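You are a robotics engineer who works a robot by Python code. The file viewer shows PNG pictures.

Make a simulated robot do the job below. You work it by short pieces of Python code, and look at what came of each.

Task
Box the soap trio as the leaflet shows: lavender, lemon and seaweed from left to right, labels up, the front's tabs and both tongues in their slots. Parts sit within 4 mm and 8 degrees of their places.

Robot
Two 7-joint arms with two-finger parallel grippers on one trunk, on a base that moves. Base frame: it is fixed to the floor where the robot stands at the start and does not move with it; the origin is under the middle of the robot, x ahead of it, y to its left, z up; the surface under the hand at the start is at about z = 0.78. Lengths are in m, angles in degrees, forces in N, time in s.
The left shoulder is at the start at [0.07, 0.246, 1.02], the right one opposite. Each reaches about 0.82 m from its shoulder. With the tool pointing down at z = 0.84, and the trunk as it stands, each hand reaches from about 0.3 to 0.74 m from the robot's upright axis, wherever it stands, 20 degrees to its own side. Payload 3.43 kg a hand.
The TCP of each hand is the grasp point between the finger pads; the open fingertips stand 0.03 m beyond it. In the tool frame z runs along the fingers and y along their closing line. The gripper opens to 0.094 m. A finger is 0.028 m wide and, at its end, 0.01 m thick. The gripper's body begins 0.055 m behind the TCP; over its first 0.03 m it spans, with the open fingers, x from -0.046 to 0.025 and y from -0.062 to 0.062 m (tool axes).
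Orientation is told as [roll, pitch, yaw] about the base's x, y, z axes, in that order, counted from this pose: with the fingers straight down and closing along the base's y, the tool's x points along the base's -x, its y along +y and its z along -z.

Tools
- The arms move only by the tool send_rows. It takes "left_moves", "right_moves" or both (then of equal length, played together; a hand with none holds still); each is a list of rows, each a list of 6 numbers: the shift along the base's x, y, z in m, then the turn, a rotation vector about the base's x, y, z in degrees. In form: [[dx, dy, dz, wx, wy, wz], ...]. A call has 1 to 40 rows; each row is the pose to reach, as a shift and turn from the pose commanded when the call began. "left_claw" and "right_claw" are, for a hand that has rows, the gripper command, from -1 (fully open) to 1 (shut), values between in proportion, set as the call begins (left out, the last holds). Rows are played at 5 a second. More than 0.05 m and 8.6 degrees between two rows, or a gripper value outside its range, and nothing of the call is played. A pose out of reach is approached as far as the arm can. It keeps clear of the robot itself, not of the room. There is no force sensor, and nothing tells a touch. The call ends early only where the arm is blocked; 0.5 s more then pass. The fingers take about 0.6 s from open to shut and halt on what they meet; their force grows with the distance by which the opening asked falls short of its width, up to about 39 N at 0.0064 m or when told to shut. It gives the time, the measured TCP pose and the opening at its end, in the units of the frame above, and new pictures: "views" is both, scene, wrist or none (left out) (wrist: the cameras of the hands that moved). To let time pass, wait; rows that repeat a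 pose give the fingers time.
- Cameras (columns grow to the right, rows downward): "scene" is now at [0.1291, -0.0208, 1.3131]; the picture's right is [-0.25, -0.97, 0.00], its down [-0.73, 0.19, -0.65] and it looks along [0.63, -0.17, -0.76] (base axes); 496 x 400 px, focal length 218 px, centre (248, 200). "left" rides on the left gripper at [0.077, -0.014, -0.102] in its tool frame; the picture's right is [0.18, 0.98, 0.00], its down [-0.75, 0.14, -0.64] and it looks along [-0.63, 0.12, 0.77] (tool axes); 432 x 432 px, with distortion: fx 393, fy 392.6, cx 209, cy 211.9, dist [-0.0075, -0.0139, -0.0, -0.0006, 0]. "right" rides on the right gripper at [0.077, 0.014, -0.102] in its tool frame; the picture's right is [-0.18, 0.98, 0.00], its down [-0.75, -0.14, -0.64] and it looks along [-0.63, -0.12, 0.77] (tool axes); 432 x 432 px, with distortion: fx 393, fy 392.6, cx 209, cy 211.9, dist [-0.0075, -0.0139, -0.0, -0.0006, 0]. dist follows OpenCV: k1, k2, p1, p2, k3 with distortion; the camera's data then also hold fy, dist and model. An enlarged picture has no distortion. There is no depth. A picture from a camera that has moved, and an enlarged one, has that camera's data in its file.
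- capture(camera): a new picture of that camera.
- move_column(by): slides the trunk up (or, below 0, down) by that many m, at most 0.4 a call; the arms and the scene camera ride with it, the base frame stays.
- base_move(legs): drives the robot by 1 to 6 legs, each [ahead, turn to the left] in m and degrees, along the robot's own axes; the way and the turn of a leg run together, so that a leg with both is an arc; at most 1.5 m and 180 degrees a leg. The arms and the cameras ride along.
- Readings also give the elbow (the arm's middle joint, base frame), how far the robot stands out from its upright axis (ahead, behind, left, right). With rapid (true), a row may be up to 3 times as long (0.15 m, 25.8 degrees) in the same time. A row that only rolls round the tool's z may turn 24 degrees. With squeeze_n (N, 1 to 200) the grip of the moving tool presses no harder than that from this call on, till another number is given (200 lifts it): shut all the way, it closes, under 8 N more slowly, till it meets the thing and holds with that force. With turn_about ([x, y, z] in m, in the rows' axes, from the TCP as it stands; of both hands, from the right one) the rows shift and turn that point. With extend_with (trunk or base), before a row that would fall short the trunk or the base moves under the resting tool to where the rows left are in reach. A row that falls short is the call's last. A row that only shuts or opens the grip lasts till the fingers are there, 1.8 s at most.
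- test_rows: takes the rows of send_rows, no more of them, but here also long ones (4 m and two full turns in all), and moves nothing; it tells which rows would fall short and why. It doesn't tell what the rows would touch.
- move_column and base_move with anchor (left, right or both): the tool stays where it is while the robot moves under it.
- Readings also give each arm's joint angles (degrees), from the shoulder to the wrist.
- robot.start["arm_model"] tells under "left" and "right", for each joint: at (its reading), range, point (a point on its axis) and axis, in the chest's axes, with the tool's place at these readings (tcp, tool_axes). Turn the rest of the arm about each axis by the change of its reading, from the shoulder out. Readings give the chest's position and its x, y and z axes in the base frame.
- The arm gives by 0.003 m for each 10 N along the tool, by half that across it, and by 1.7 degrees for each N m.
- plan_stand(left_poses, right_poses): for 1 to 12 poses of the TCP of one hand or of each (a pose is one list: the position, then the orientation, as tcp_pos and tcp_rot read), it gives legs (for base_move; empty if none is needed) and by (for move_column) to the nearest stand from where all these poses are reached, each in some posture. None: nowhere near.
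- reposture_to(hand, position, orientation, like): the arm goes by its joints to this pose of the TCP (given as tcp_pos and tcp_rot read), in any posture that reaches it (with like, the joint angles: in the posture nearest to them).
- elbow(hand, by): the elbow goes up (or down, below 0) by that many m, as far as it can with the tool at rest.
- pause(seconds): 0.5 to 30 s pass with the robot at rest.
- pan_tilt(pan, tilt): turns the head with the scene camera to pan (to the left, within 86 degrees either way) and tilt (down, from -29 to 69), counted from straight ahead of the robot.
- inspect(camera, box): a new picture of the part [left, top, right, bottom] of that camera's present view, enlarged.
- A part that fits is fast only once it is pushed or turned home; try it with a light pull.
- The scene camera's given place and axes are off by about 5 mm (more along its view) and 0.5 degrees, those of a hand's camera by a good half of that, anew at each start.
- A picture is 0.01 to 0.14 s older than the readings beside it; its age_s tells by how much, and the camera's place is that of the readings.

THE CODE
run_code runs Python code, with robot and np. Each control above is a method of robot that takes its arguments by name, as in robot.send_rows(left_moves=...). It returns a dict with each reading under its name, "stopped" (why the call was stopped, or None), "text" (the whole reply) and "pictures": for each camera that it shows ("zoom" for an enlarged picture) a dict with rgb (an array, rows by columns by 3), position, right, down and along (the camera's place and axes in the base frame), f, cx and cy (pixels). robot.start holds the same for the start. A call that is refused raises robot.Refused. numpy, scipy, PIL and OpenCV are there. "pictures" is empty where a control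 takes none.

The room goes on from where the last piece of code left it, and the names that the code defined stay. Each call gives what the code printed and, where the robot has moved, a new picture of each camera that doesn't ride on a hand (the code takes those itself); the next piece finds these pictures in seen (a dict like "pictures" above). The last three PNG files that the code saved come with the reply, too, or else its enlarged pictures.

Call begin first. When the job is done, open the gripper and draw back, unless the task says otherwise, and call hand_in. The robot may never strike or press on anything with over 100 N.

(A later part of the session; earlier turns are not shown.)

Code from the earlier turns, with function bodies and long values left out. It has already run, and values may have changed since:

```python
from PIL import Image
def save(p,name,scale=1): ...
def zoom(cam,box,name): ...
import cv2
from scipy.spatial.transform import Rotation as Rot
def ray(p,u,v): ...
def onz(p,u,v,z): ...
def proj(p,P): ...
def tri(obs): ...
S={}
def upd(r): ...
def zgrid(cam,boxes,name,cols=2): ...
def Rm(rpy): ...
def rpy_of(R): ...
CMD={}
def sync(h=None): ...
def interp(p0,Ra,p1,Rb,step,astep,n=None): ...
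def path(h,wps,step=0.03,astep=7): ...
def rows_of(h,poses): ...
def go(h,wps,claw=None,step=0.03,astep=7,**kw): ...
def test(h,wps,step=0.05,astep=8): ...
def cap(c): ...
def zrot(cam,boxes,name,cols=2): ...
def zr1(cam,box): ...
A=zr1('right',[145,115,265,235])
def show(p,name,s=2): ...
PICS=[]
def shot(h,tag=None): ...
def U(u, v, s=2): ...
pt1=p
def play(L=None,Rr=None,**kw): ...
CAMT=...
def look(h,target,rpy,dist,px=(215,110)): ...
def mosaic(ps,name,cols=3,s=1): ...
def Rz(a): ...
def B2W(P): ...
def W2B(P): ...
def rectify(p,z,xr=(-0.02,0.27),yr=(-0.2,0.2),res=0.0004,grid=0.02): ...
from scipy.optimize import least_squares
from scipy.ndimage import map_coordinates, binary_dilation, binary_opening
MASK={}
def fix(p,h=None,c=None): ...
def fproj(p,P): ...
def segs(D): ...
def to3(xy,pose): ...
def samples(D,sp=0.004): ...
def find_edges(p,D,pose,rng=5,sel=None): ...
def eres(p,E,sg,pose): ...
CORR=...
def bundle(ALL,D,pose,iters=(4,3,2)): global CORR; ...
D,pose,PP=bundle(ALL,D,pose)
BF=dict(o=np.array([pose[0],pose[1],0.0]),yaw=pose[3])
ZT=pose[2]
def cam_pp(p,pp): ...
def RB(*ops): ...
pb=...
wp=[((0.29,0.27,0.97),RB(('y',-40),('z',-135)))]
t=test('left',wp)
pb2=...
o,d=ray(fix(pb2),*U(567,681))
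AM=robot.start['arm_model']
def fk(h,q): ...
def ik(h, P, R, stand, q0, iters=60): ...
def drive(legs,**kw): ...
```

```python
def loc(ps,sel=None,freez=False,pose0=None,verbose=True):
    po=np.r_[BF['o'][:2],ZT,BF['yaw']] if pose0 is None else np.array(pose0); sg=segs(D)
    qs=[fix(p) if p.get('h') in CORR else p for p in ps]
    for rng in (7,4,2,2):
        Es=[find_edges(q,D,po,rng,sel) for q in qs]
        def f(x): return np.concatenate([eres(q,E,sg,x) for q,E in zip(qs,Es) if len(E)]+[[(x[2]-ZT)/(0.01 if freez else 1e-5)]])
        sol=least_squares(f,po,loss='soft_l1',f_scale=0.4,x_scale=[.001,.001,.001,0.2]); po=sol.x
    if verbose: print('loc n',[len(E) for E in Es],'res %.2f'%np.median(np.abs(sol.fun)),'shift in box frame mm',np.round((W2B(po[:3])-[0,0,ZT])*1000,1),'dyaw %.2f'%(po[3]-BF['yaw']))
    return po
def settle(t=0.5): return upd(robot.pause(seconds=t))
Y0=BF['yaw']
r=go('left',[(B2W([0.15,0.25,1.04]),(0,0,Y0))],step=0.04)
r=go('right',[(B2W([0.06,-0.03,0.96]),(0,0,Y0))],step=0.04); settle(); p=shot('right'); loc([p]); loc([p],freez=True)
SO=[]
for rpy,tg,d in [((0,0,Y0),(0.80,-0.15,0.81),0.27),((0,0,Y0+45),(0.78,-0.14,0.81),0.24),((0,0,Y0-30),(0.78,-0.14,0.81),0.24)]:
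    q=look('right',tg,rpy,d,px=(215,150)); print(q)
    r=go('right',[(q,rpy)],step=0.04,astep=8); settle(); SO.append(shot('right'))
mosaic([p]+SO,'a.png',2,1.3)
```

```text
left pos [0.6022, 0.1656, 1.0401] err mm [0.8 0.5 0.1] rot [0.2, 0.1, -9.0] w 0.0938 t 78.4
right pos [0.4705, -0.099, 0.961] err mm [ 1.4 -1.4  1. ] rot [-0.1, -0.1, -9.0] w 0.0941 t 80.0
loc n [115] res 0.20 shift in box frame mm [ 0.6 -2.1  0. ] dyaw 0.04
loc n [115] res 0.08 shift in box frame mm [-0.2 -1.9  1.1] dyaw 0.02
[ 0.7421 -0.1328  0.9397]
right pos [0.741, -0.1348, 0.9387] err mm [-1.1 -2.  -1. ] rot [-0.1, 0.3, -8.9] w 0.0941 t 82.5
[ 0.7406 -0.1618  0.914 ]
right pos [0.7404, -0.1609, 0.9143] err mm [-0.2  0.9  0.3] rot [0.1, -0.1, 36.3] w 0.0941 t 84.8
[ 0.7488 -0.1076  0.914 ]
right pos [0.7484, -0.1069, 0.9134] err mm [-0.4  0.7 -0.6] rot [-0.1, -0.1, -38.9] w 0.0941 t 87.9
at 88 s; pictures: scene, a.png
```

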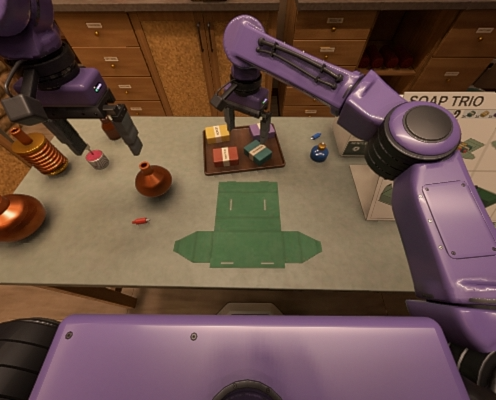

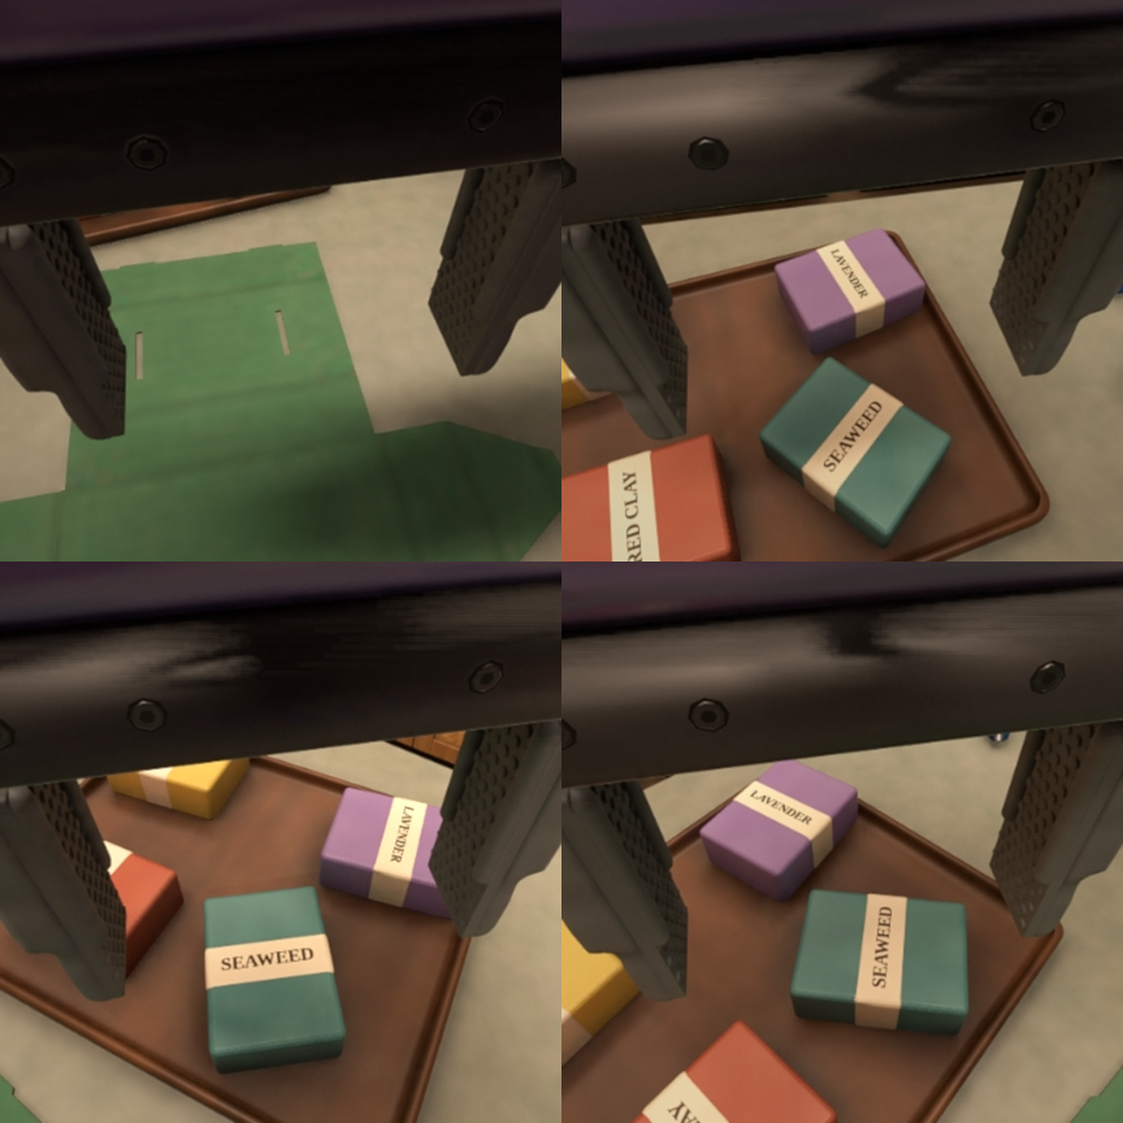

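```python
from scipy.spatial import ConvexHull
_dirs=np.array([[np.cos(a)*np.cos(b),np.sin(a)*np.cos(b),np.sin(b)] for a in np.radians(np.arange(0,91,22.5)) for b in np.radians(np.arange(0,91,22.5))])
def soap_pts(x,r=0.002):
    # x: cx,cy,ztop,yaw(long axis),L,W,H
    hs=np.array(x[4:7])/2-r; out=[]
    for s in np.array(np.meshgrid([-1,1],[-1,1],[-1,1])).T.reshape(-1,3): out.append((hs+_dirs*r)*s)
    P=np.vstack(out)-[0,0,x[6]/2]
    return P@Rz(x[3]).T+x[:3]
def soap_edges(q,x,rng,mask=None):
    uv=fproj(q,soap_pts(x)); hu=ConvexHull(uv); V=uv[hu.vertices]; c=V.mean(0)
    lab=cv2.cvtColor(np.asarray(q['rgb']).astype(np.float32)/255,cv2.COLOR_RGB2Lab)*np.array([0.35,1,1],np.float32); H,W=lab.shape[:2]
    s=np.arange(-rng-2,rng+2.01,0.25); out=[]
    for a,b in zip(V,np.roll(V,-1,0)):
        L=np.linalg.norm(b-a)
        if L<10: continue
        t=(b-a)/L; n=np.array([t[1],-t[0]]); n*=np.sign(n@(a-c))
        for u in np.arange(3,L-3,3):
            q0=a+t*u; qq=q0+s[:,None]*n
            if qq.min()<2 or qq[:,0].max()>W-3 or qq[:,1].max()>H-3: continue
            if mask is not None and mask[qq[:,1].astype(int),qq[:,0].astype(int)].any(): continue
            pr=np.stack([np.mean([map_coordinates(lab[...,k],(qq+o*t)[:,::-1].T,order=1) for o in (-1,0,1)],0) for k in range(3)],1)
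            dg=np.linalg.norm(pr[4:]-pr[:-4],axis=1); sc=s[2:-2]; j=np.argmax(dg[6:-6])+6
            if dg[j]<3: continue
            w=np.clip(dg[j-6:j+7]-0.4*dg[j],0,None); s0=(w*sc[j-6:j+7]).sum()/w.sum()
            out.append((*(q0+s0*n),*n))
    return np.array(out).reshape(-1,4)
def soap_res(q,x,E):
    uv=fproj(q,soap_pts(x)); hu=ConvexHull(uv)
    return (E[:,:2]@hu.equations[:,:2].T+hu.equations[:,2]).max(1)
def fit_soap(ps,x0,sig=(1,1,1,100,1,1,1),rngs=(8,5,3,2),usemask=True):
    x=np.array(x0,float); qs=[fix(p) if p.get('h') else p for p in ps]
    for rng in rngs:
        Es=[soap_edges(q,x,rng,MASK[q['h']] if usemask and q.get('h') and 'dist' in q else None) for q in qs]
        sol=least_squares(lambda x:np.concatenate([soap_res(q,x,E) for q,E in zip(qs,Es)]+[(x-x0)/np.array(sig)]),x,loss='soft_l1',f_scale=0.4,x_scale=[.001,.001,.001,.5,.001,.001,.001]); x=sol.x
    print('soap',x,'res %.2f'%np.median(np.abs(sol.fun)),[len(E) for E in Es]); return x
def draw_soaps(p,xs,s=2):
    q=fix(p) if p.get('h') else p; im=cv2.resize(np.asarray(p['rgb']).astype(np.uint8),None,fx=s,fy=s,interpolation=cv2.INTER_CUBIC)
    for x in xs:
        uv=fproj(q,soap_pts(x)); V=uv[ConvexHull(uv).vertices]
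        cv2.polylines(im,[np.round(((V+0.5)*s-0.5)*16).astype(np.int32)],True,(255,255,0),1,cv2.LINE_AA,4)
    return im
sea=fit_soap(SO,[0.7597,-0.1442,0.812,41,0.074,0.054,0.028])
lav=fit_soap([SO[0],SO[2],pt1],[0.8553,-0.1744,sea[2],85,*sea[4:]],sig=(1,1,1,100,1,1,1))
mosaic([draw_soaps(p,[sea,lav]) for p in SO+[pt1]],'a.png',2,0.75)
```

```text
soap [ 0.7594 -0.1419  0.8113 33.4651  0.0744  0.0549  0.0272] res 0.39 [118, 134, 121]
soap [ 0.8553 -0.1732  0.8102 96.9077  0.0749  0.055   0.0277] res 0.38 [88, 83, 69]
at 88 s; pictures: a.png
```

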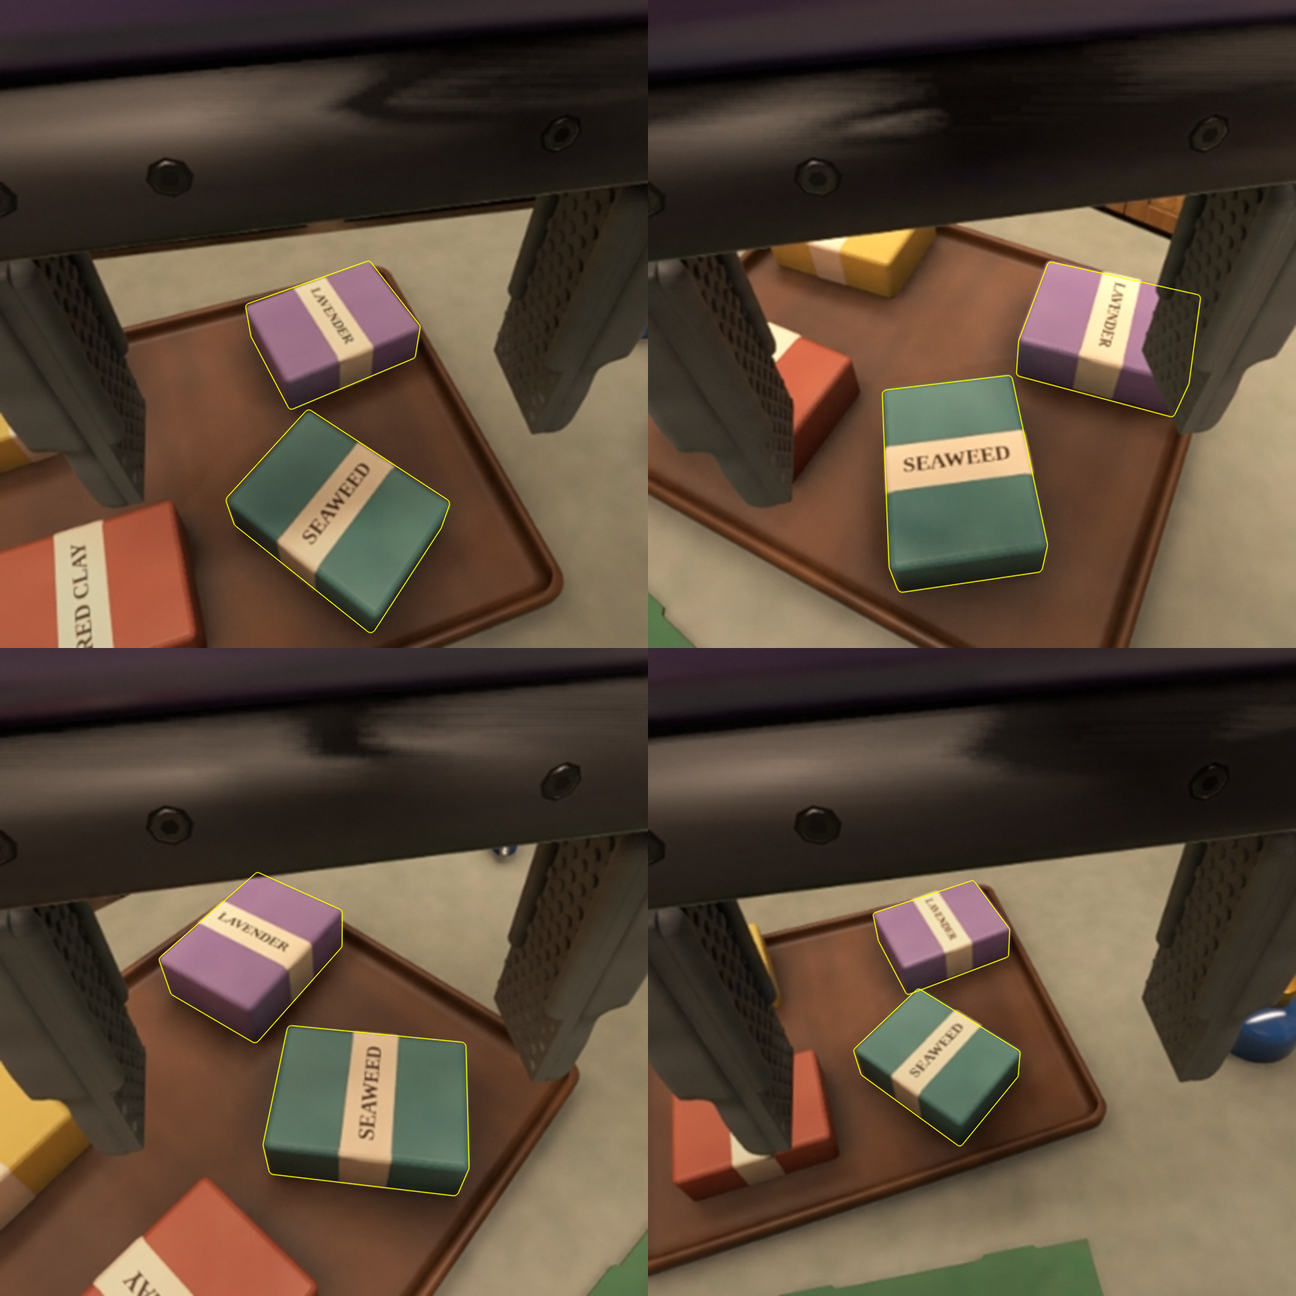

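```python
src=np.array([(181,587),(551,655),(651,656),(741,554),(111,553),(208,454),(790,642),(816,609),(37,500),(70,467),(652,538)],float)
dst=np.array([(0,89),(0,-89),(12,-130.5),(94,-130.5),(12,130.5),(94,130.5),(40,-182.4),(66,-182.4),(40,182.4),(66,182.4),(94,-89)],float)
Hh,_=cv2.findHomography(src,dst); print(np.round(cv2.perspectiveTransform(src[None],Hh)[0]-dst,1).T)
print(cv2.perspectiveTransform(np.array([[(206,567),(321,587),(326,588),(440,608),(444,610),(560,633),(640,542)]],float),Hh))
Image.fromarray(A).resize((864,864),Image.LANCZOS).crop((160,400,700,680)).resize((1620,840),Image.LANCZOS).save('a.png')
```

```text
[[-1.2  0.4  0.5  0.2  0.8 -0.  -0.2 -0.2 -0.5  0.6 -0.3]
 [-0.4  0.2  0.2 -0.7  0.2 -0.3 -0.5  0.2  0.1  0.   0.9]]
[[[ 15.5616  86.1121]
  [ 16.7921  31.0664]
  [ 16.757   28.6263]
  [ 17.856  -25.8705]
  [ 17.0148 -28.2632]
  [ 16.3389 -84.5265]
  [ 89.2795 -84.5262]]]
at 88 s; pictures: a.png
```

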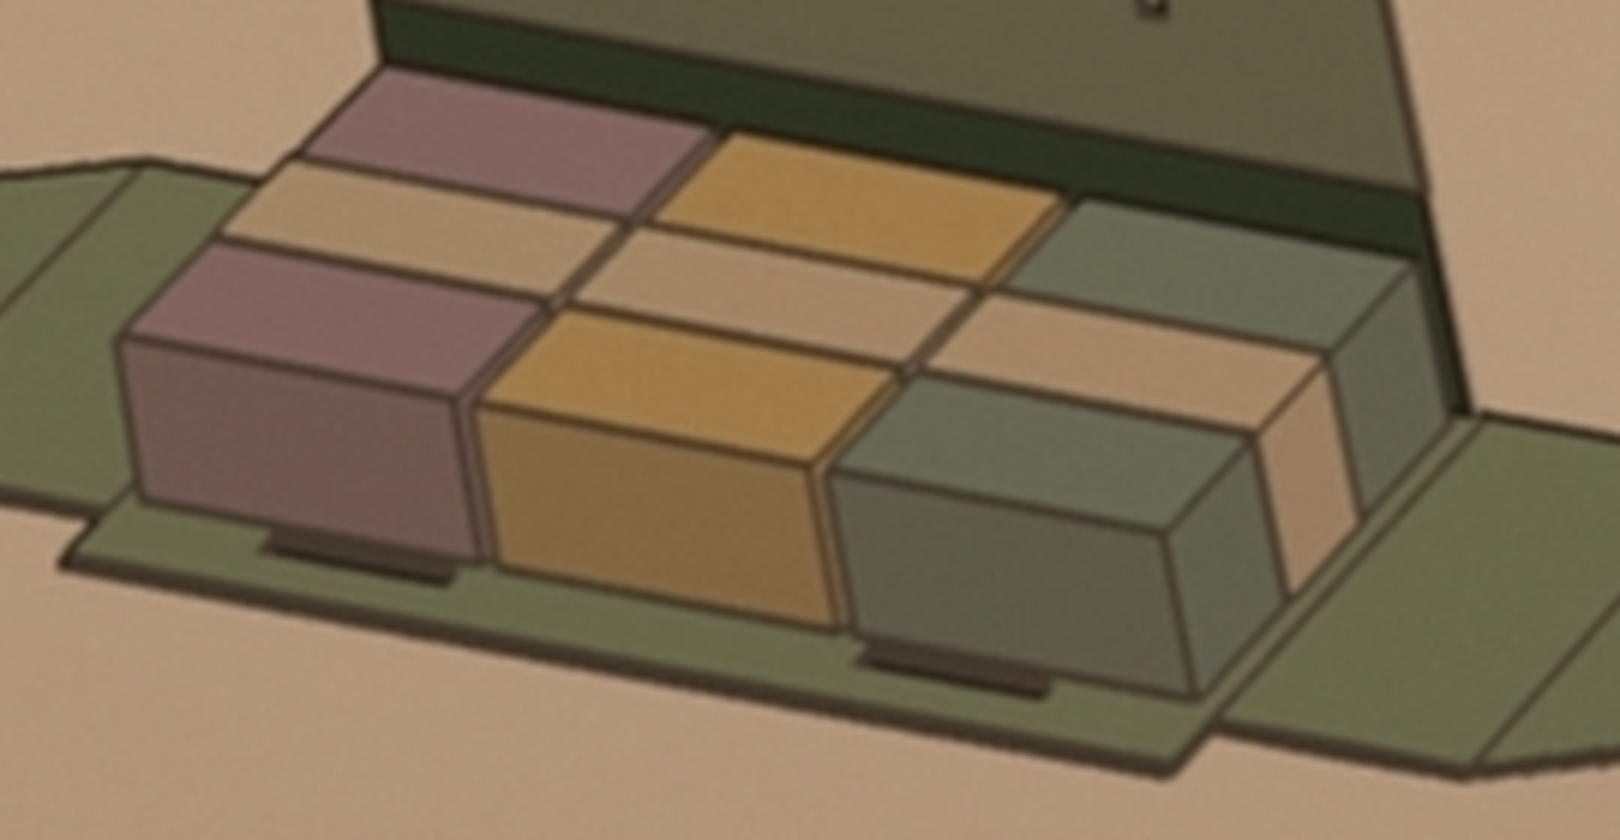

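```python
def claw(w): return float(np.clip(1-2*w/0.094,-1,1))
def exact(h,P,rot,**kw):
    go(h,[(P,rot)],quiet=True,**kw); settle(); sync(h); r=go(h,[(P,rot)],quiet=True); settle()
    print(h,'at',S[h+'_tcp_pos'],'err',np.round((np.array(S[h+'_tcp_pos'])-P)*1000,1),'rot',S[h+'_tcp_rot'],'w',S[h+'_width'])
red=fit_soap([SO[0],SO[2],pt1,PICS[3]],[0.775,-0.045,sea[2],88,0.075,0.055,0.028],sig=(1,1,.0003,100,.0003,.0003,.0003),rngs=(15,8,5,3))
ya=sea[3]+90
wp=[((0.73,-0.14,0.92),(0,0,40)),((sea[0],sea[1],0.88),(0,0,ya)),((sea[0],sea[1],0.827),(0,0,ya))]
t=test('right',wp)
if 'every row' in t['text']:
    go('right',wp[:2],astep=8); exact('right',np.array([sea[0],sea[1],0.855]),(0,0,ya)); p=shot('right')
    mosaic([draw_soaps(p,[sea,lav,red])],'a.png',1)
```

```text
soap [ 0.774  -0.0426  0.8202 89.0252  0.0696  0.0734  0.0278] res 0.49 [33, 28, 48, 45]
every row is in reach
right pos [0.7585, -0.1415, 0.8783] err mm [-0.9  0.4 -1.7] rot [-0.2, 0.1, 123.6] w 0.0941 t 93.2
right at [0.7597, -0.1424, 0.8572] err [ 0.3 -0.5  2.2] rot [-0.2, 0.1, 123.5] w 0.0941
at 96 s; pictures: scene, a.png
```

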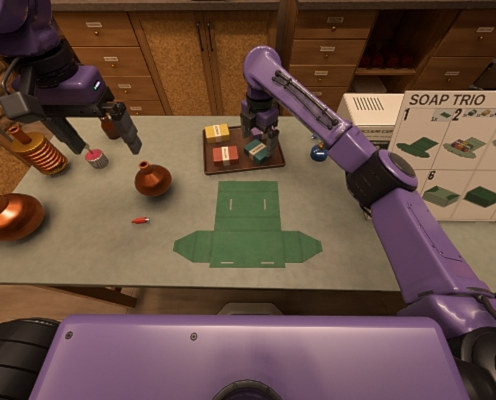

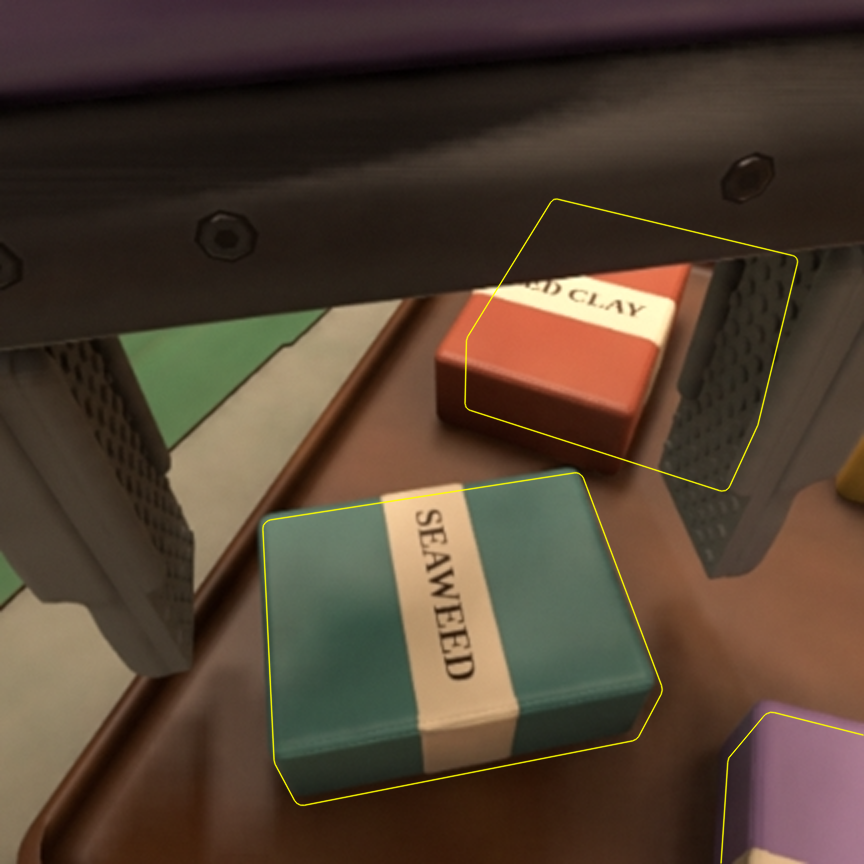

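```python
SD=(0.075,0.055,0.028)
TIGHT=(1,1,1,100,1e-5,1e-5,1e-5)
x=fit_soap([p],[*sea[:4],*SD],sig=TIGHT); print('rel tcp',x[:3]-p['tcp'],x[3]+90-p['rot'][2])
go('right',[((sea[0],sea[1],0.826),(0,0,ya))],step=0.012)
r=play(Rr=[CMD['right']],rc=1,squeeze_n=20); settle(); print(S['right_width'])
go('right',[((sea[0],sea[1],0.88),(0,0,ya))],step=0.015); settle(); p=shot('right'); p['nomask']=1
xs=fit_soap([p],[*(p['tcp']+[0,0,-0.015]),p['rot'][2]-90,*SD],sig=TIGHT)
mosaic([draw_soaps(p,[xs])],'a.png',1); print(Rm(p['rot']).T@(xs[:3]-p['tcp']),xs[3]+90-p['rot'][2])
```

```text
soap [ 0.7576 -0.1405  0.8107 33.5514  0.075   0.055   0.028 ] res 0.15 [188]
rel tcp [-0.0021  0.0019 -0.0465] 0.05137852563446188
right pos [0.7597, -0.1414, 0.8274] err mm [0.3 0.5 1.4] rot [-0.1, 0.1, 123.5] w 0.0941 t 97.0
right pos [0.7599, -0.1412, 0.8277] err mm [0.5 0.7 1.7] rot [-0.1, 0.1, 123.5] w 0.0745 t 98.8
0.0745
right pos [0.7602, -0.1411, 0.8821] err mm [0.8 0.8 2.1] rot [-0.1, 0.1, 123.5] w 0.0745 t 100.5
soap [ 0.7601 -0.1396  0.8637 33.3931  0.075   0.055   0.028 ] res 0.27 [169]
[-0.0013 -0.0006  0.0186] -0.10687248760768853
at 101 s; pictures: scene, a.png
```

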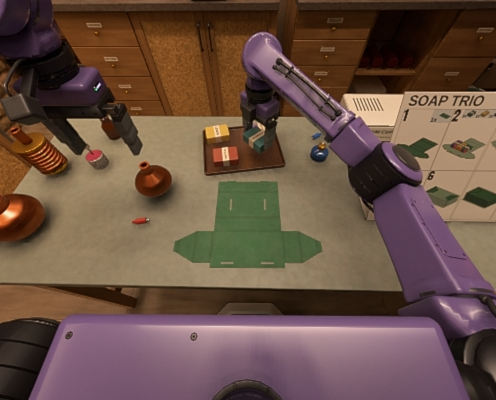

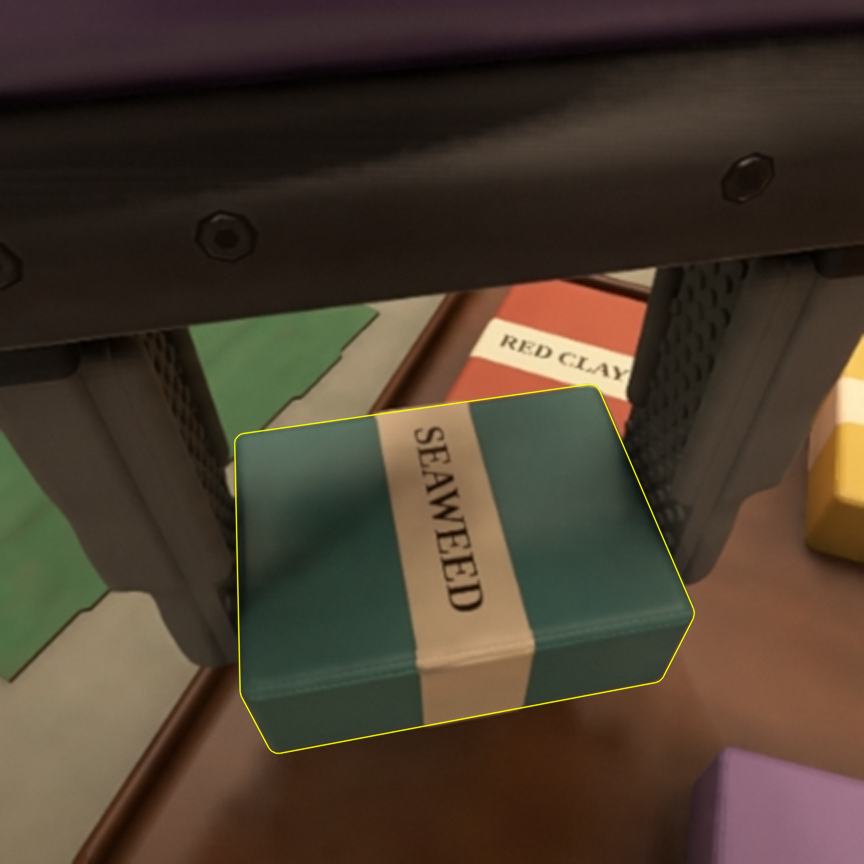

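```python
OFF={'right':Rm(p['rot']).T@(xs[:3]-p['tcp'])}
def held_mask(p,h,xs_list):
    q=fix(p); m=np.zeros((432,432),np.uint8)
    for x in xs_list:
        uv=fproj(q,soap_pts(x)); cv2.fillConvexPoly(m,np.round(uv[ConvexHull(uv).vertices]).astype(np.int32),1)
    im=np.asarray(p['rgb']).astype(float); dark=(im[...,1]<70)&(im[...,1]-im[...,0]<8)
    return binary_dilation((m>0)|binary_opening(dark,iterations=3),iterations=4)|(np.arange(432)[:,None]>300)
def loc_m(p,mask,**kw):
    h=p['h']; old=MASK[h]; MASK[h]=mask
    try: return loc([p],**kw)
    finally: MASK[h]=old
def draw_blank(im,p,po,s=2,col=(255,0,0)):
    q=fix(p) if p.get('h') else p
    for a,b in segs(D):
        uv=fproj(q,to3(np.linspace(a,b,6),po)); cv2.polylines(im,[np.round(((uv+0.5)*s-0.5)*16).astype(np.int32)],False,col,1,cv2.LINE_AA,4)
    return im
def rel(P,po): return (np.array(P)-po[:3])@Rz(po[3])
PLACED=[]
def check_place(h,tgt,lyaw):
    p=shot(h); x=np.r_[p['tcp']+Rm(p['rot'])@OFF[h],p['rot'][2]+lyaw,SD]
    po=loc_m(p,held_mask(p,h,[x]+PLACED),freez=True)
    e=rel(x[:3],po)-[tgt[0],tgt[1],0.028]; print('soap error mm (X,Y,height over card)',np.round(e*1000,1),'yaw',round((x[3]-po[3]+90)%180-90,2))
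    mosaic([draw_blank(draw_soaps(p,[x]),p,po)],'a.png',1); return e,po
tg=(0.0535,-0.057); yp=Y0+90
P=B2W([*tg,ZT+0.028])-Rm((0,0,yp))@OFF['right']
wp=[((0.70,-0.14,0.92),(0,0,110)),(P+[0,0,0.07],(0,0,yp)),(P+[0,0,0.015],(0,0,yp))]
t=test('right',wp)
if 'every row' in t['text']:
    go('right',wp,step=0.025); settle(); e,po=check_place('right',tg,-90)
```

```text
every row is in reach
right pos [0.4593, -0.1253, 0.8432] err mm [ 1.6 -0.9  0.9] rot [0.1, -0.2, 81.1] w 0.0745 t 104.7
loc n [23] res 0.09 shift in box frame mm [-0.7 -1.1  1. ] dyaw 0.04
soap error mm (X,Y,height over card) [ 2.3  0.3 14.9] yaw 0.07
at 105 s; pictures: scene, a.png
```

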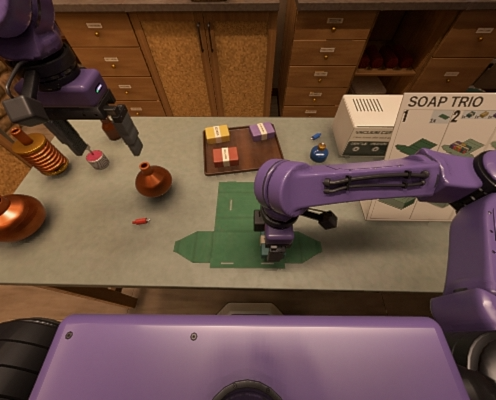

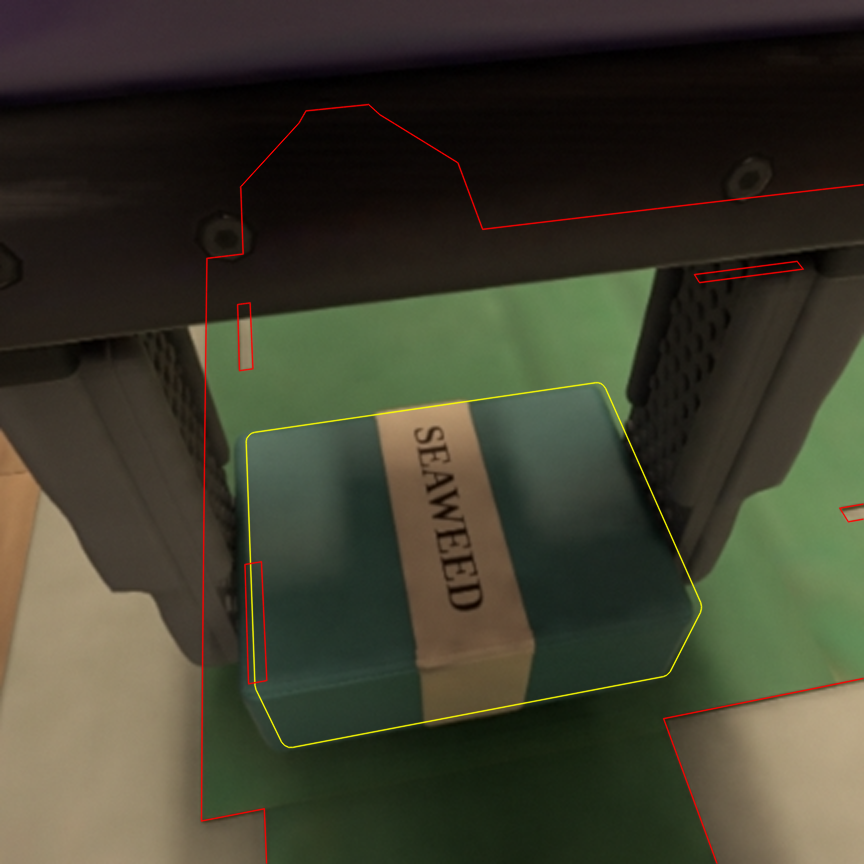

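```python
r=robot.capture(camera='right'); print(r['text']); print(r.keys())
for h in ('left','right'):
    T=np.array([Rm(p['rot']).T@(np.array(p['position'])-p['tcp']) for p in PICS if p['h']==h]); print(h,np.median(T,0),T.std(0))
    Aa=np.array([Rm(p['rot']).T@np.array([p['right'],p['down'],p['along']]).T for p in PICS if p['h']==h]); print(np.median(Aa,0).T)
    CAMT[h]=(np.median(T,0),Rot.from_matrix(Aa).mean().as_matrix().T)
for i in range(3):
    r=settle(); q=cap('right'); print(r['right_tcp_pos'],r['right_tcp_rot'],q['position'],r['chest position'])
```

```text
taken
dict_keys(['stopped', 'text', 'taken', 'pictures'])
left [ 0.0767 -0.0141 -0.1014] [0.0008 0.0012 0.0008]
[[ 0.1845  0.9829  0.0008]
 [-0.7531  0.1423 -0.6426]
 [-0.6316  0.1175  0.7662]]
right [ 0.0782  0.0145 -0.1012] [0.001  0.001  0.0008]
[[-0.1841  0.9829  0.0003]
 [-0.7533 -0.1413 -0.6425]
 [-0.6315 -0.1182  0.7663]]
[0.4592, -0.1253, 0.8433] [0.2, -0.2, 81.2] [ 0.4313 -0.201   0.9446] [0.1668, -0.0259, 1.0086]
[0.4592, -0.1253, 0.8433] [0.2, -0.2, 81.2] [ 0.4313 -0.201   0.9446] [0.1668, -0.0259, 1.0086]
[0.4592, -0.1253, 0.8433] [0.2, -0.2, 81.2] [ 0.4313 -0.201   0.9446] [0.1668, -0.0259, 1.0086]
at 107 s; pictures: scene
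```

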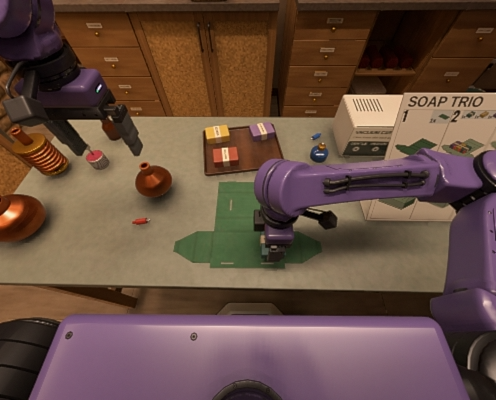

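```python
for h,sy in (('left',-1),('right',1)): CAMT[h]=(np.array([0.0772,sy*0.0142,-0.1016]),CAMT[h][1])
def retcp(p):
    c,Aa=CAMT[p['h']]; Aw=Rot.from_matrix(np.array([p['right'],p['down'],p['along']]).T).as_matrix(); R=Aw@Aa
    p['tcp_read']=p.get('tcp_read',p['tcp']); p['tcp']=np.array(p['position'])-R@c; p['R']=R; p['rot']=rpy_of(R); return p
for q in PICS: retcp(q)
def shot(h,tag=None):
    p=dict(cap(h)); p['tcp']=np.array(S[h+'_tcp_pos']); p['h']=h; p['tag']=tag; retcp(p); PICS.append(p); return p
OFF['right']=p['R'].T@(xs[:3]-p['tcp']); print(OFF)
e,po=check_place('right',tg,-90)
```

```text
{'right': array([-0.0015, -0.0005,  0.0173])}
loc n [24] res 0.08 shift in box frame mm [-0.7 -1.1  1.1] dyaw 0.03
soap error mm (X,Y,height over card) [ 0.2 -0.9 16.2] yaw 0.06
at 107 s; pictures: a.png
```

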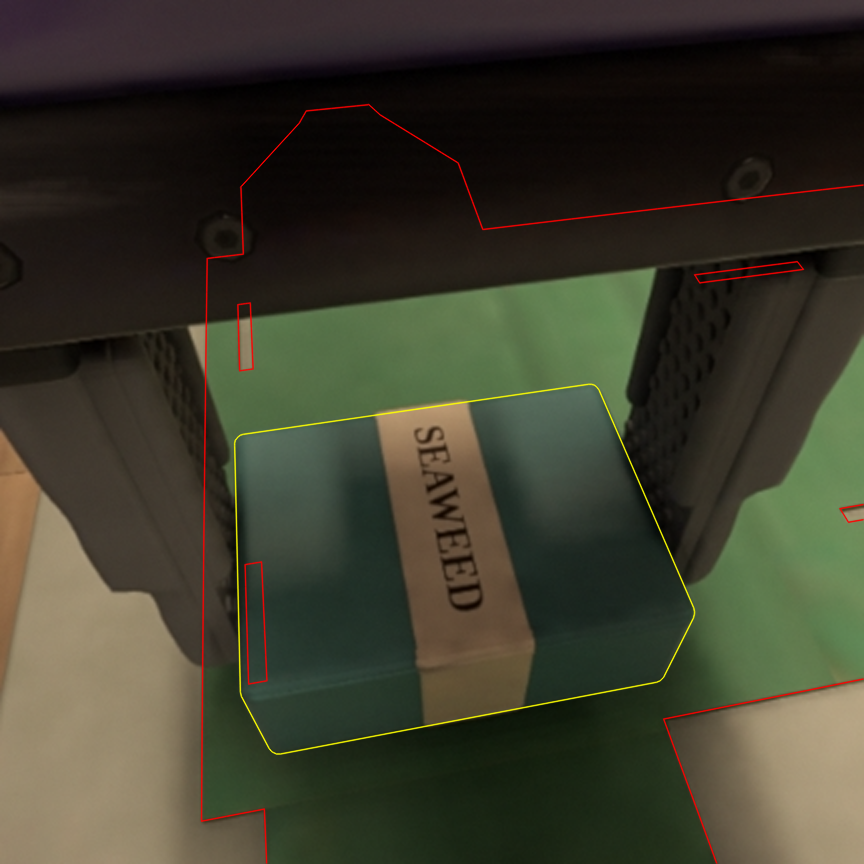

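```python
def nudge(h,dB,step=0.008,**kw):
    return go(h,[(CMD[h][0]+Rz(BF['yaw'])@np.array(dB,float),None)],step=step,**kw)
nudge('right',[-e[0],-e[1],-e[2]+0.003]); settle(); e,po=check_place('right',tg,-90)
nudge('right',[-e[0]*0.7,-e[1]*0.7,0],quiet=True);nudge('right',[0,0,-e[2]-0.0005]); settle(); e,po=check_place('right',tg,-90)
```

```text
right pos [0.4592, -0.1229, 0.8306] err mm [1.6 0.6 1.5] rot [0.3, -0.1, 81.2] w 0.0745 t 107.6
loc n [14] res 0.06 shift in box frame mm [-0.2  1.2 -0.4] dyaw 0.04
soap error mm (X,Y,height over card) [-0.3 -0.3  4.6] yaw 0.1
right pos [0.4579, -0.1236, 0.8262] err mm [ 0.  -0.3  2.2] rot [0.2, -0.2, 81.2] w 0.0745 t 109.4
loc n [9] res 0.06 shift in box frame mm [ 0.3  0.5 -0.1] dyaw -0.10
soap error mm (X,Y,height over card) [-0.2  0.7 -0.5] yaw 0.17
at 110 s; pictures: scene, a.png
```

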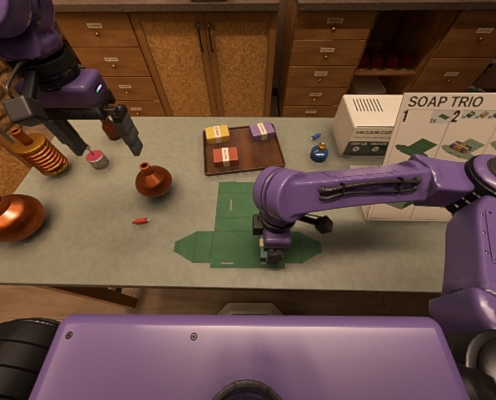

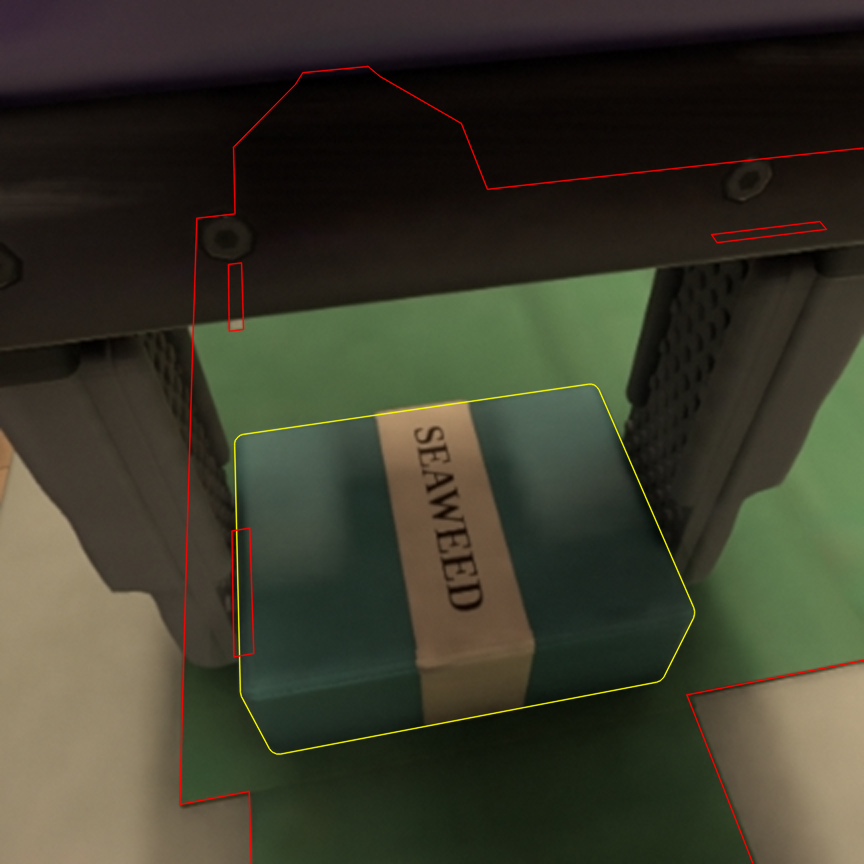

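```python
play(Rr=[CMD['right']],rc=-1); settle()
nudge('right',[0,0,0.06],step=0.015); settle(); p=shot('right')
x=fit_soap([p],[*B2W([*tg,ZT+0.028]),Y0,*SD],sig=TIGHT,rngs=(5,3,2)); po=loc_m(p,held_mask(p,'right',[x]),freez=True); print('seaweed in box',rel(x[:3],po)*1000,x[3]-po[3])
PLACED=[np.r_[B2W([*tg,ZT+0.028]),Y0,SD]]
mosaic([draw_blank(draw_soaps(p,[x]),p,po)],'a.png',1)
go('right',[(B2W([0.17,-0.13,0.97]),(0,0,Y0))],astep=8)
go('left',[(B2W([0.17,0.16,0.97]),(0,0,Y0))],astep=8)
r=drive([[0.08,0]])
```

```text
right pos [0.4586, -0.124, 0.8248] err mm [ 0.7 -0.7  0.8] rot [0.2, -0.2, 81.2] w 0.0943 t 110.5
right pos [0.4586, -0.1228, 0.883] err mm [ 0.7  0.5 -1. ] rot [0.1, -0.1, 81.1] w 0.0943 t 112.4
soap [ 0.4589 -0.1215  0.8081 -8.9137  0.075   0.055   0.028 ] res 0.17 [105]
loc n [110] res 0.10 shift in box frame mm [0.6 1.2 0.5] dyaw 0.03
seaweed in box [ 53.0624 -56.4509  26.9779] -0.03467581001332576
right pos [0.5625, -0.2133, 0.971] err mm [0.2 0.1 1. ] rot [0.4, 0.3, -8.9] w 0.0943 t 115.8
left pos [0.6069, 0.0725, 0.9693] err mm [-0.3 -0.6 -0.7] rot [0.2, 0.1, -9.0] w 0.0938 t 118.0
None [0.243, -0.0378, -8.6] []
at 120 s; pictures: scene, a.png
```

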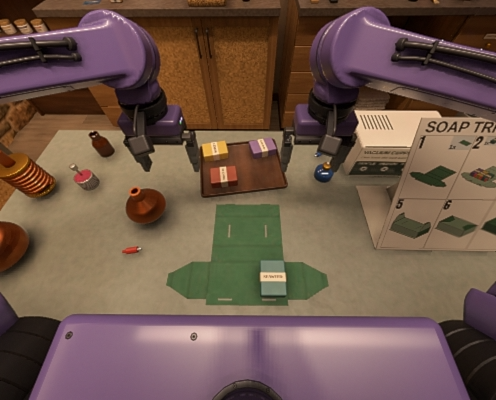

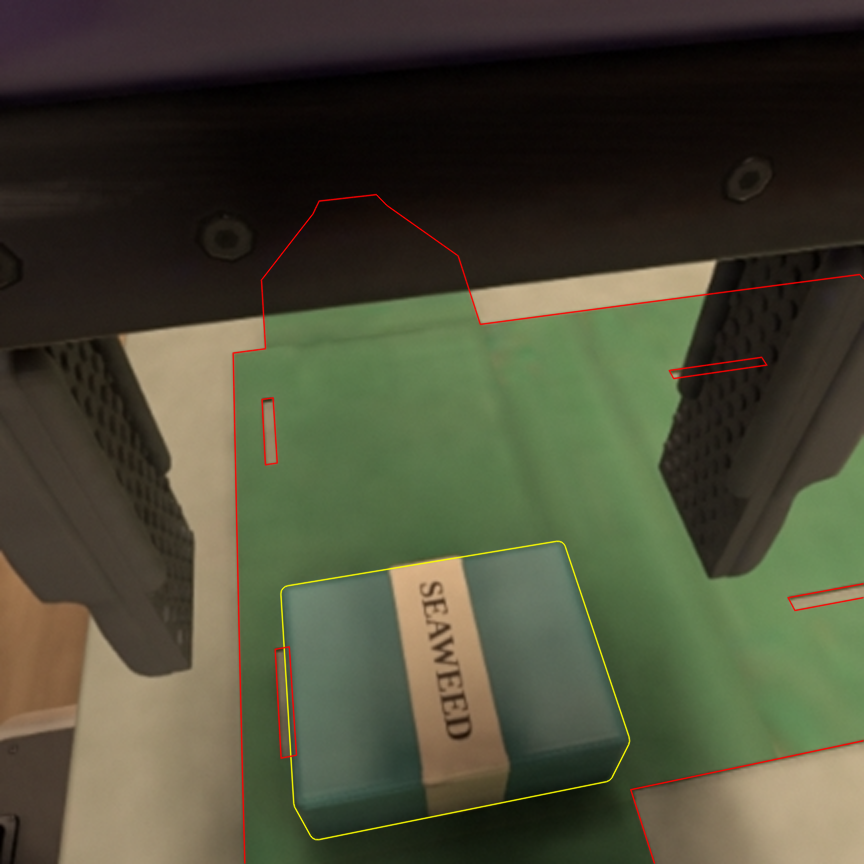

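```python
q=look('left',(0.87,-0.03,0.81),(0,0,-30),0.2,px=(215,130)); print(q)
go('left',[(q,(0,0,-30))]); settle(); pa=shot('left')
sc=seen['scene']; print(onz(sc,214,149,0.811))
g=onz(sc,214,149,0.811)
lem=fit_soap([pa],[g[0],g[1],0.8107,90,*SD],sig=(1,1,1e-5,100,1e-5,1e-5,1e-5),rngs=(20,12,6,3,2))
mosaic([draw_soaps(pa,[lem])],'a.png',1)
```

```text
[ 0.854  -0.0276  0.8847]
left pos [0.8542, -0.0281, 0.8854] err mm [ 0.2 -0.5  0.7] rot [0.0, 0.0, -30.1] w 0.0938 t 121.8
[ 0.8558 -0.0286  0.811 ]
soap [ 0.8642 -0.0225  0.8107 93.9231  0.075   0.055   0.028 ] res 0.20 [164]
at 122 s; pictures: scene, a.png
```

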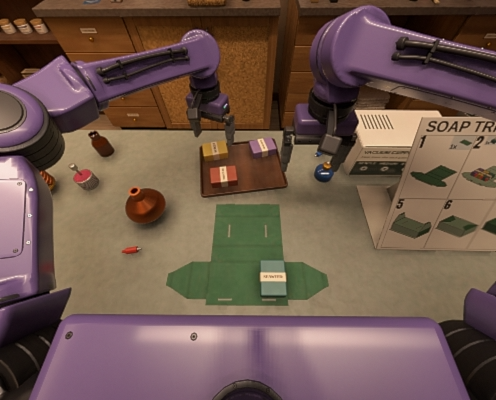

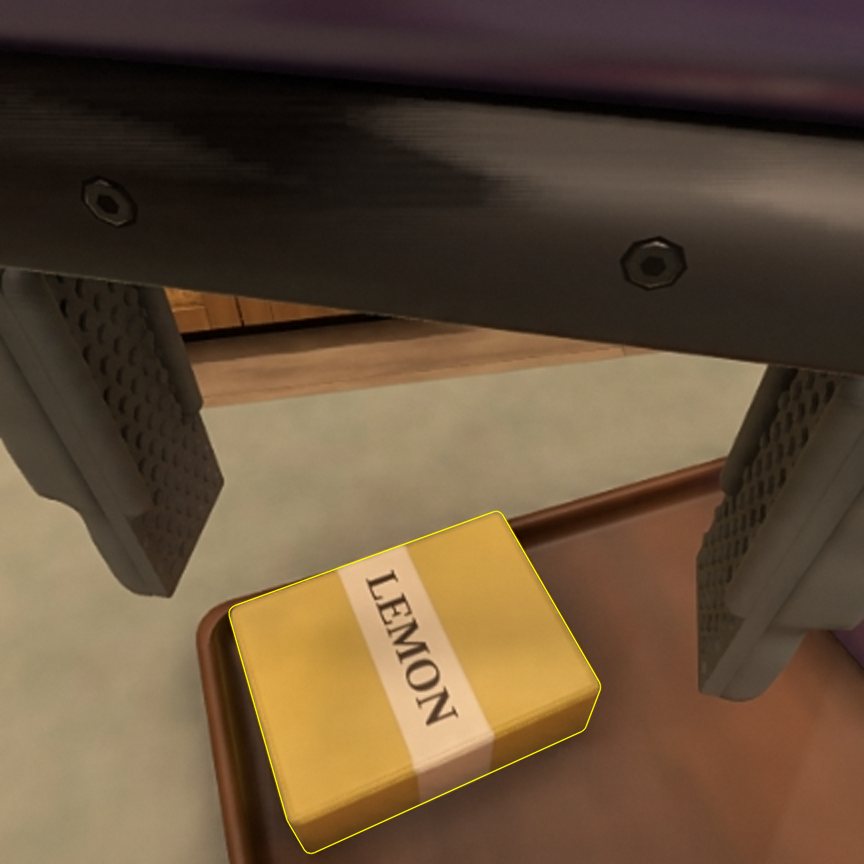

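```python
def pick(h,x,ya,lyaw):
    go(h,[((x[0],x[1],0.885),(0,0,ya))],astep=8,quiet=True); go(h,[((x[0],x[1],0.855),(0,0,ya))],quiet=True); settle()
    p=shot(h); x2=fit_soap([p],[*x[:4],*SD],sig=TIGHT,rngs=(8,5,3,2)); d=x2[:3]-p['tcp']; print('rel',d,(x2[3]-p['rot'][2]+90+90)%180-90)
    assert np.linalg.norm(d[:2])<0.006 and abs(d[2]+0.044)<0.005
    go(h,[(CMD[h][0]+d+[0,0,0.0165],None)],step=0.01)
    (play(L=[CMD[h]],lc=1,squeeze_n=20) if h=='left' else play(Rr=[CMD[h]],rc=1,squeeze_n=20)); settle(); print('width',S[h+'_width'])
    nudge(h,[0,0,0.055],step=0.015); settle(); p=shot(h)
    xs=fit_soap([p],[*(p['tcp']+[0,0,-0.0165]),p['rot'][2]+lyaw,*SD],sig=TIGHT,rngs=(5,3,2))
    OFF[h]=p['R'].T@(xs[:3]-p['tcp']); print('off',OFF[h],xs[3]-lyaw-p['rot'][2]); return draw_soaps(p,[xs])
ya=lem[3]-270
wp=[((lem[0],lem[1],0.885),(0,0,-100)),((lem[0],lem[1],0.885),(0,0,ya)),((lem[0],lem[1],0.826),(0,0,ya))]
t=test('left',wp)
if 'every row' in t['text']:
    go('left',wp[:1],astep=8); im=pick('left',lem,ya,90); mosaic([im],'a.png',1)
```

```text
every row is in reach
left pos [0.8651, -0.0218, 0.8855] err mm [0.9 0.7 0.5] rot [-0.1, -0.1, -100.0] w 0.0938 t 124.7
soap [ 0.8642 -0.0216  0.8118 93.8252  0.075   0.055   0.028 ] res 0.12 [192]
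rel [-0.002   0.0007 -0.0453] -0.2959542852386221
left pos [0.8631, -0.0226, 0.8283] err mm [ 0.9 -0.9  2.1] rot [0.0, -0.1, -175.8] w 0.0938 t 129.7
left pos [0.8628, -0.0225, 0.8279] err mm [ 0.6 -0.8  1.7] rot [0.0, -0.1, -175.8] w 0.0747 t 130.9
width 0.0746
left pos [0.8631, -0.0198, 0.883] err mm [0.9 1.9 1.8] rot [0.0, -0.1, -175.8] w 0.0746 t 132.7
soap [  0.8644  -0.0189   0.8647 -86.1211   0.075    0.055    0.028 ] res 0.19 [220]
off [ 0.0005 -0.0003  0.0166] -0.26030012918468515
at 133 s; pictures: scene, a.png
```

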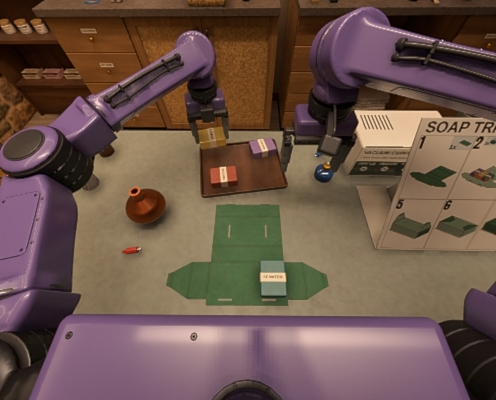

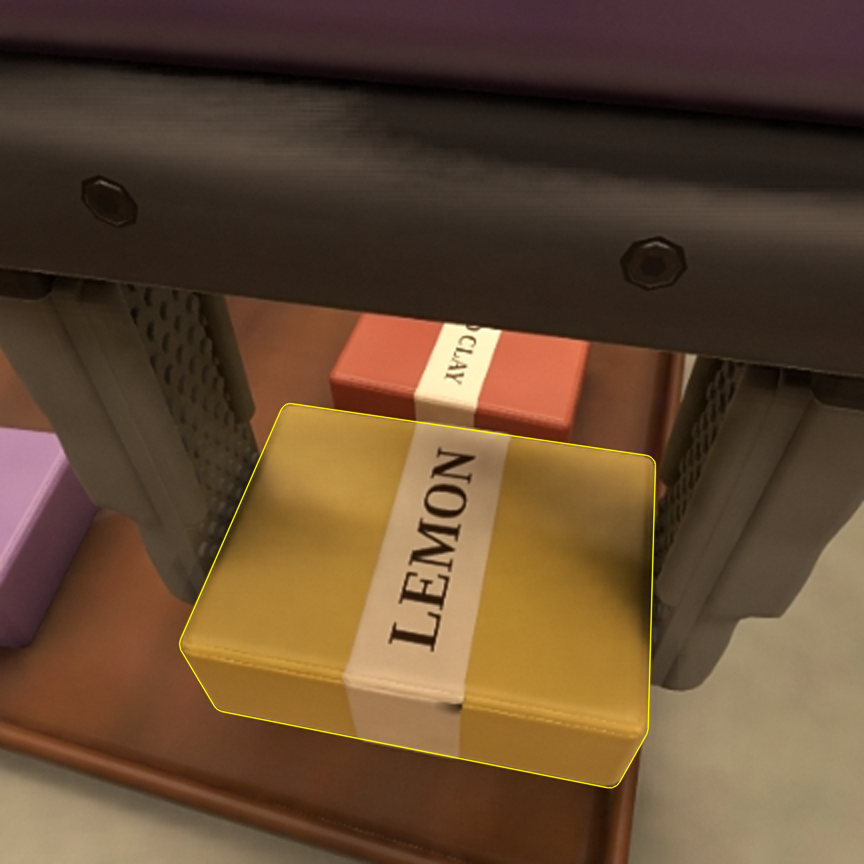

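```python
go('left',[((0.83,0.0,0.94),(0,0,-160)),(B2W([0.2,0.2,0.96]),(0,0,Y0-90))],astep=8)
ya=lav[3]-90
wp=[((lav[0]-0.04,lav[1],0.91),(0,0,ya)),((lav[0],lav[1],0.885),(0,0,ya)),((lav[0],lav[1],0.826),(0,0,ya))]
t=test('right',wp)
if 'every row' in t['text']:
    go('right',wp[:1],astep=8); im=pick('right',lav,ya,-90); mosaic([im],'a.png',1)
```

```text
left pos [0.6445, 0.1072, 0.9598] err mm [ 1.5 -0.8 -0.2] rot [-0.1, -0.2, -99.0] w 0.0746 t 136.0
every row is in reach
right pos [0.8145, -0.1719, 0.9107] err mm [-0.8  1.3  0.7] rot [0.1, 0.1, 6.9] w 0.0943 t 138.0
soap [ 0.855  -0.1714  0.8103 97.2592  0.075   0.055   0.028 ] res 0.15 [176]
rel [-0.0006  0.0004 -0.0452] 0.25723764611029765
right pos [0.8564, -0.1729, 0.828] err mm [ 1.7 -0.1  1.7] rot [0.0, -0.1, 6.9] w 0.0943 t 141.4
right pos [0.8567, -0.1727, 0.8276] err mm [2.  0.1 1.3] rot [0.0, 0.0, 6.9] w 0.0748 t 142.6
width 0.0747
right pos [0.855, -0.1719, 0.8825] err mm [0.3 0.9 1.2] rot [0.0, 0.0, 6.9] w 0.0747 t 144.5
soap [  0.855   -0.1726   0.8649 -83.1115   0.075    0.055    0.028 ] res 0.27 [173]
off [ 0.     -0.0005  0.0168] 0.003187806995740061
at 145 s; pictures: scene, a.png
```

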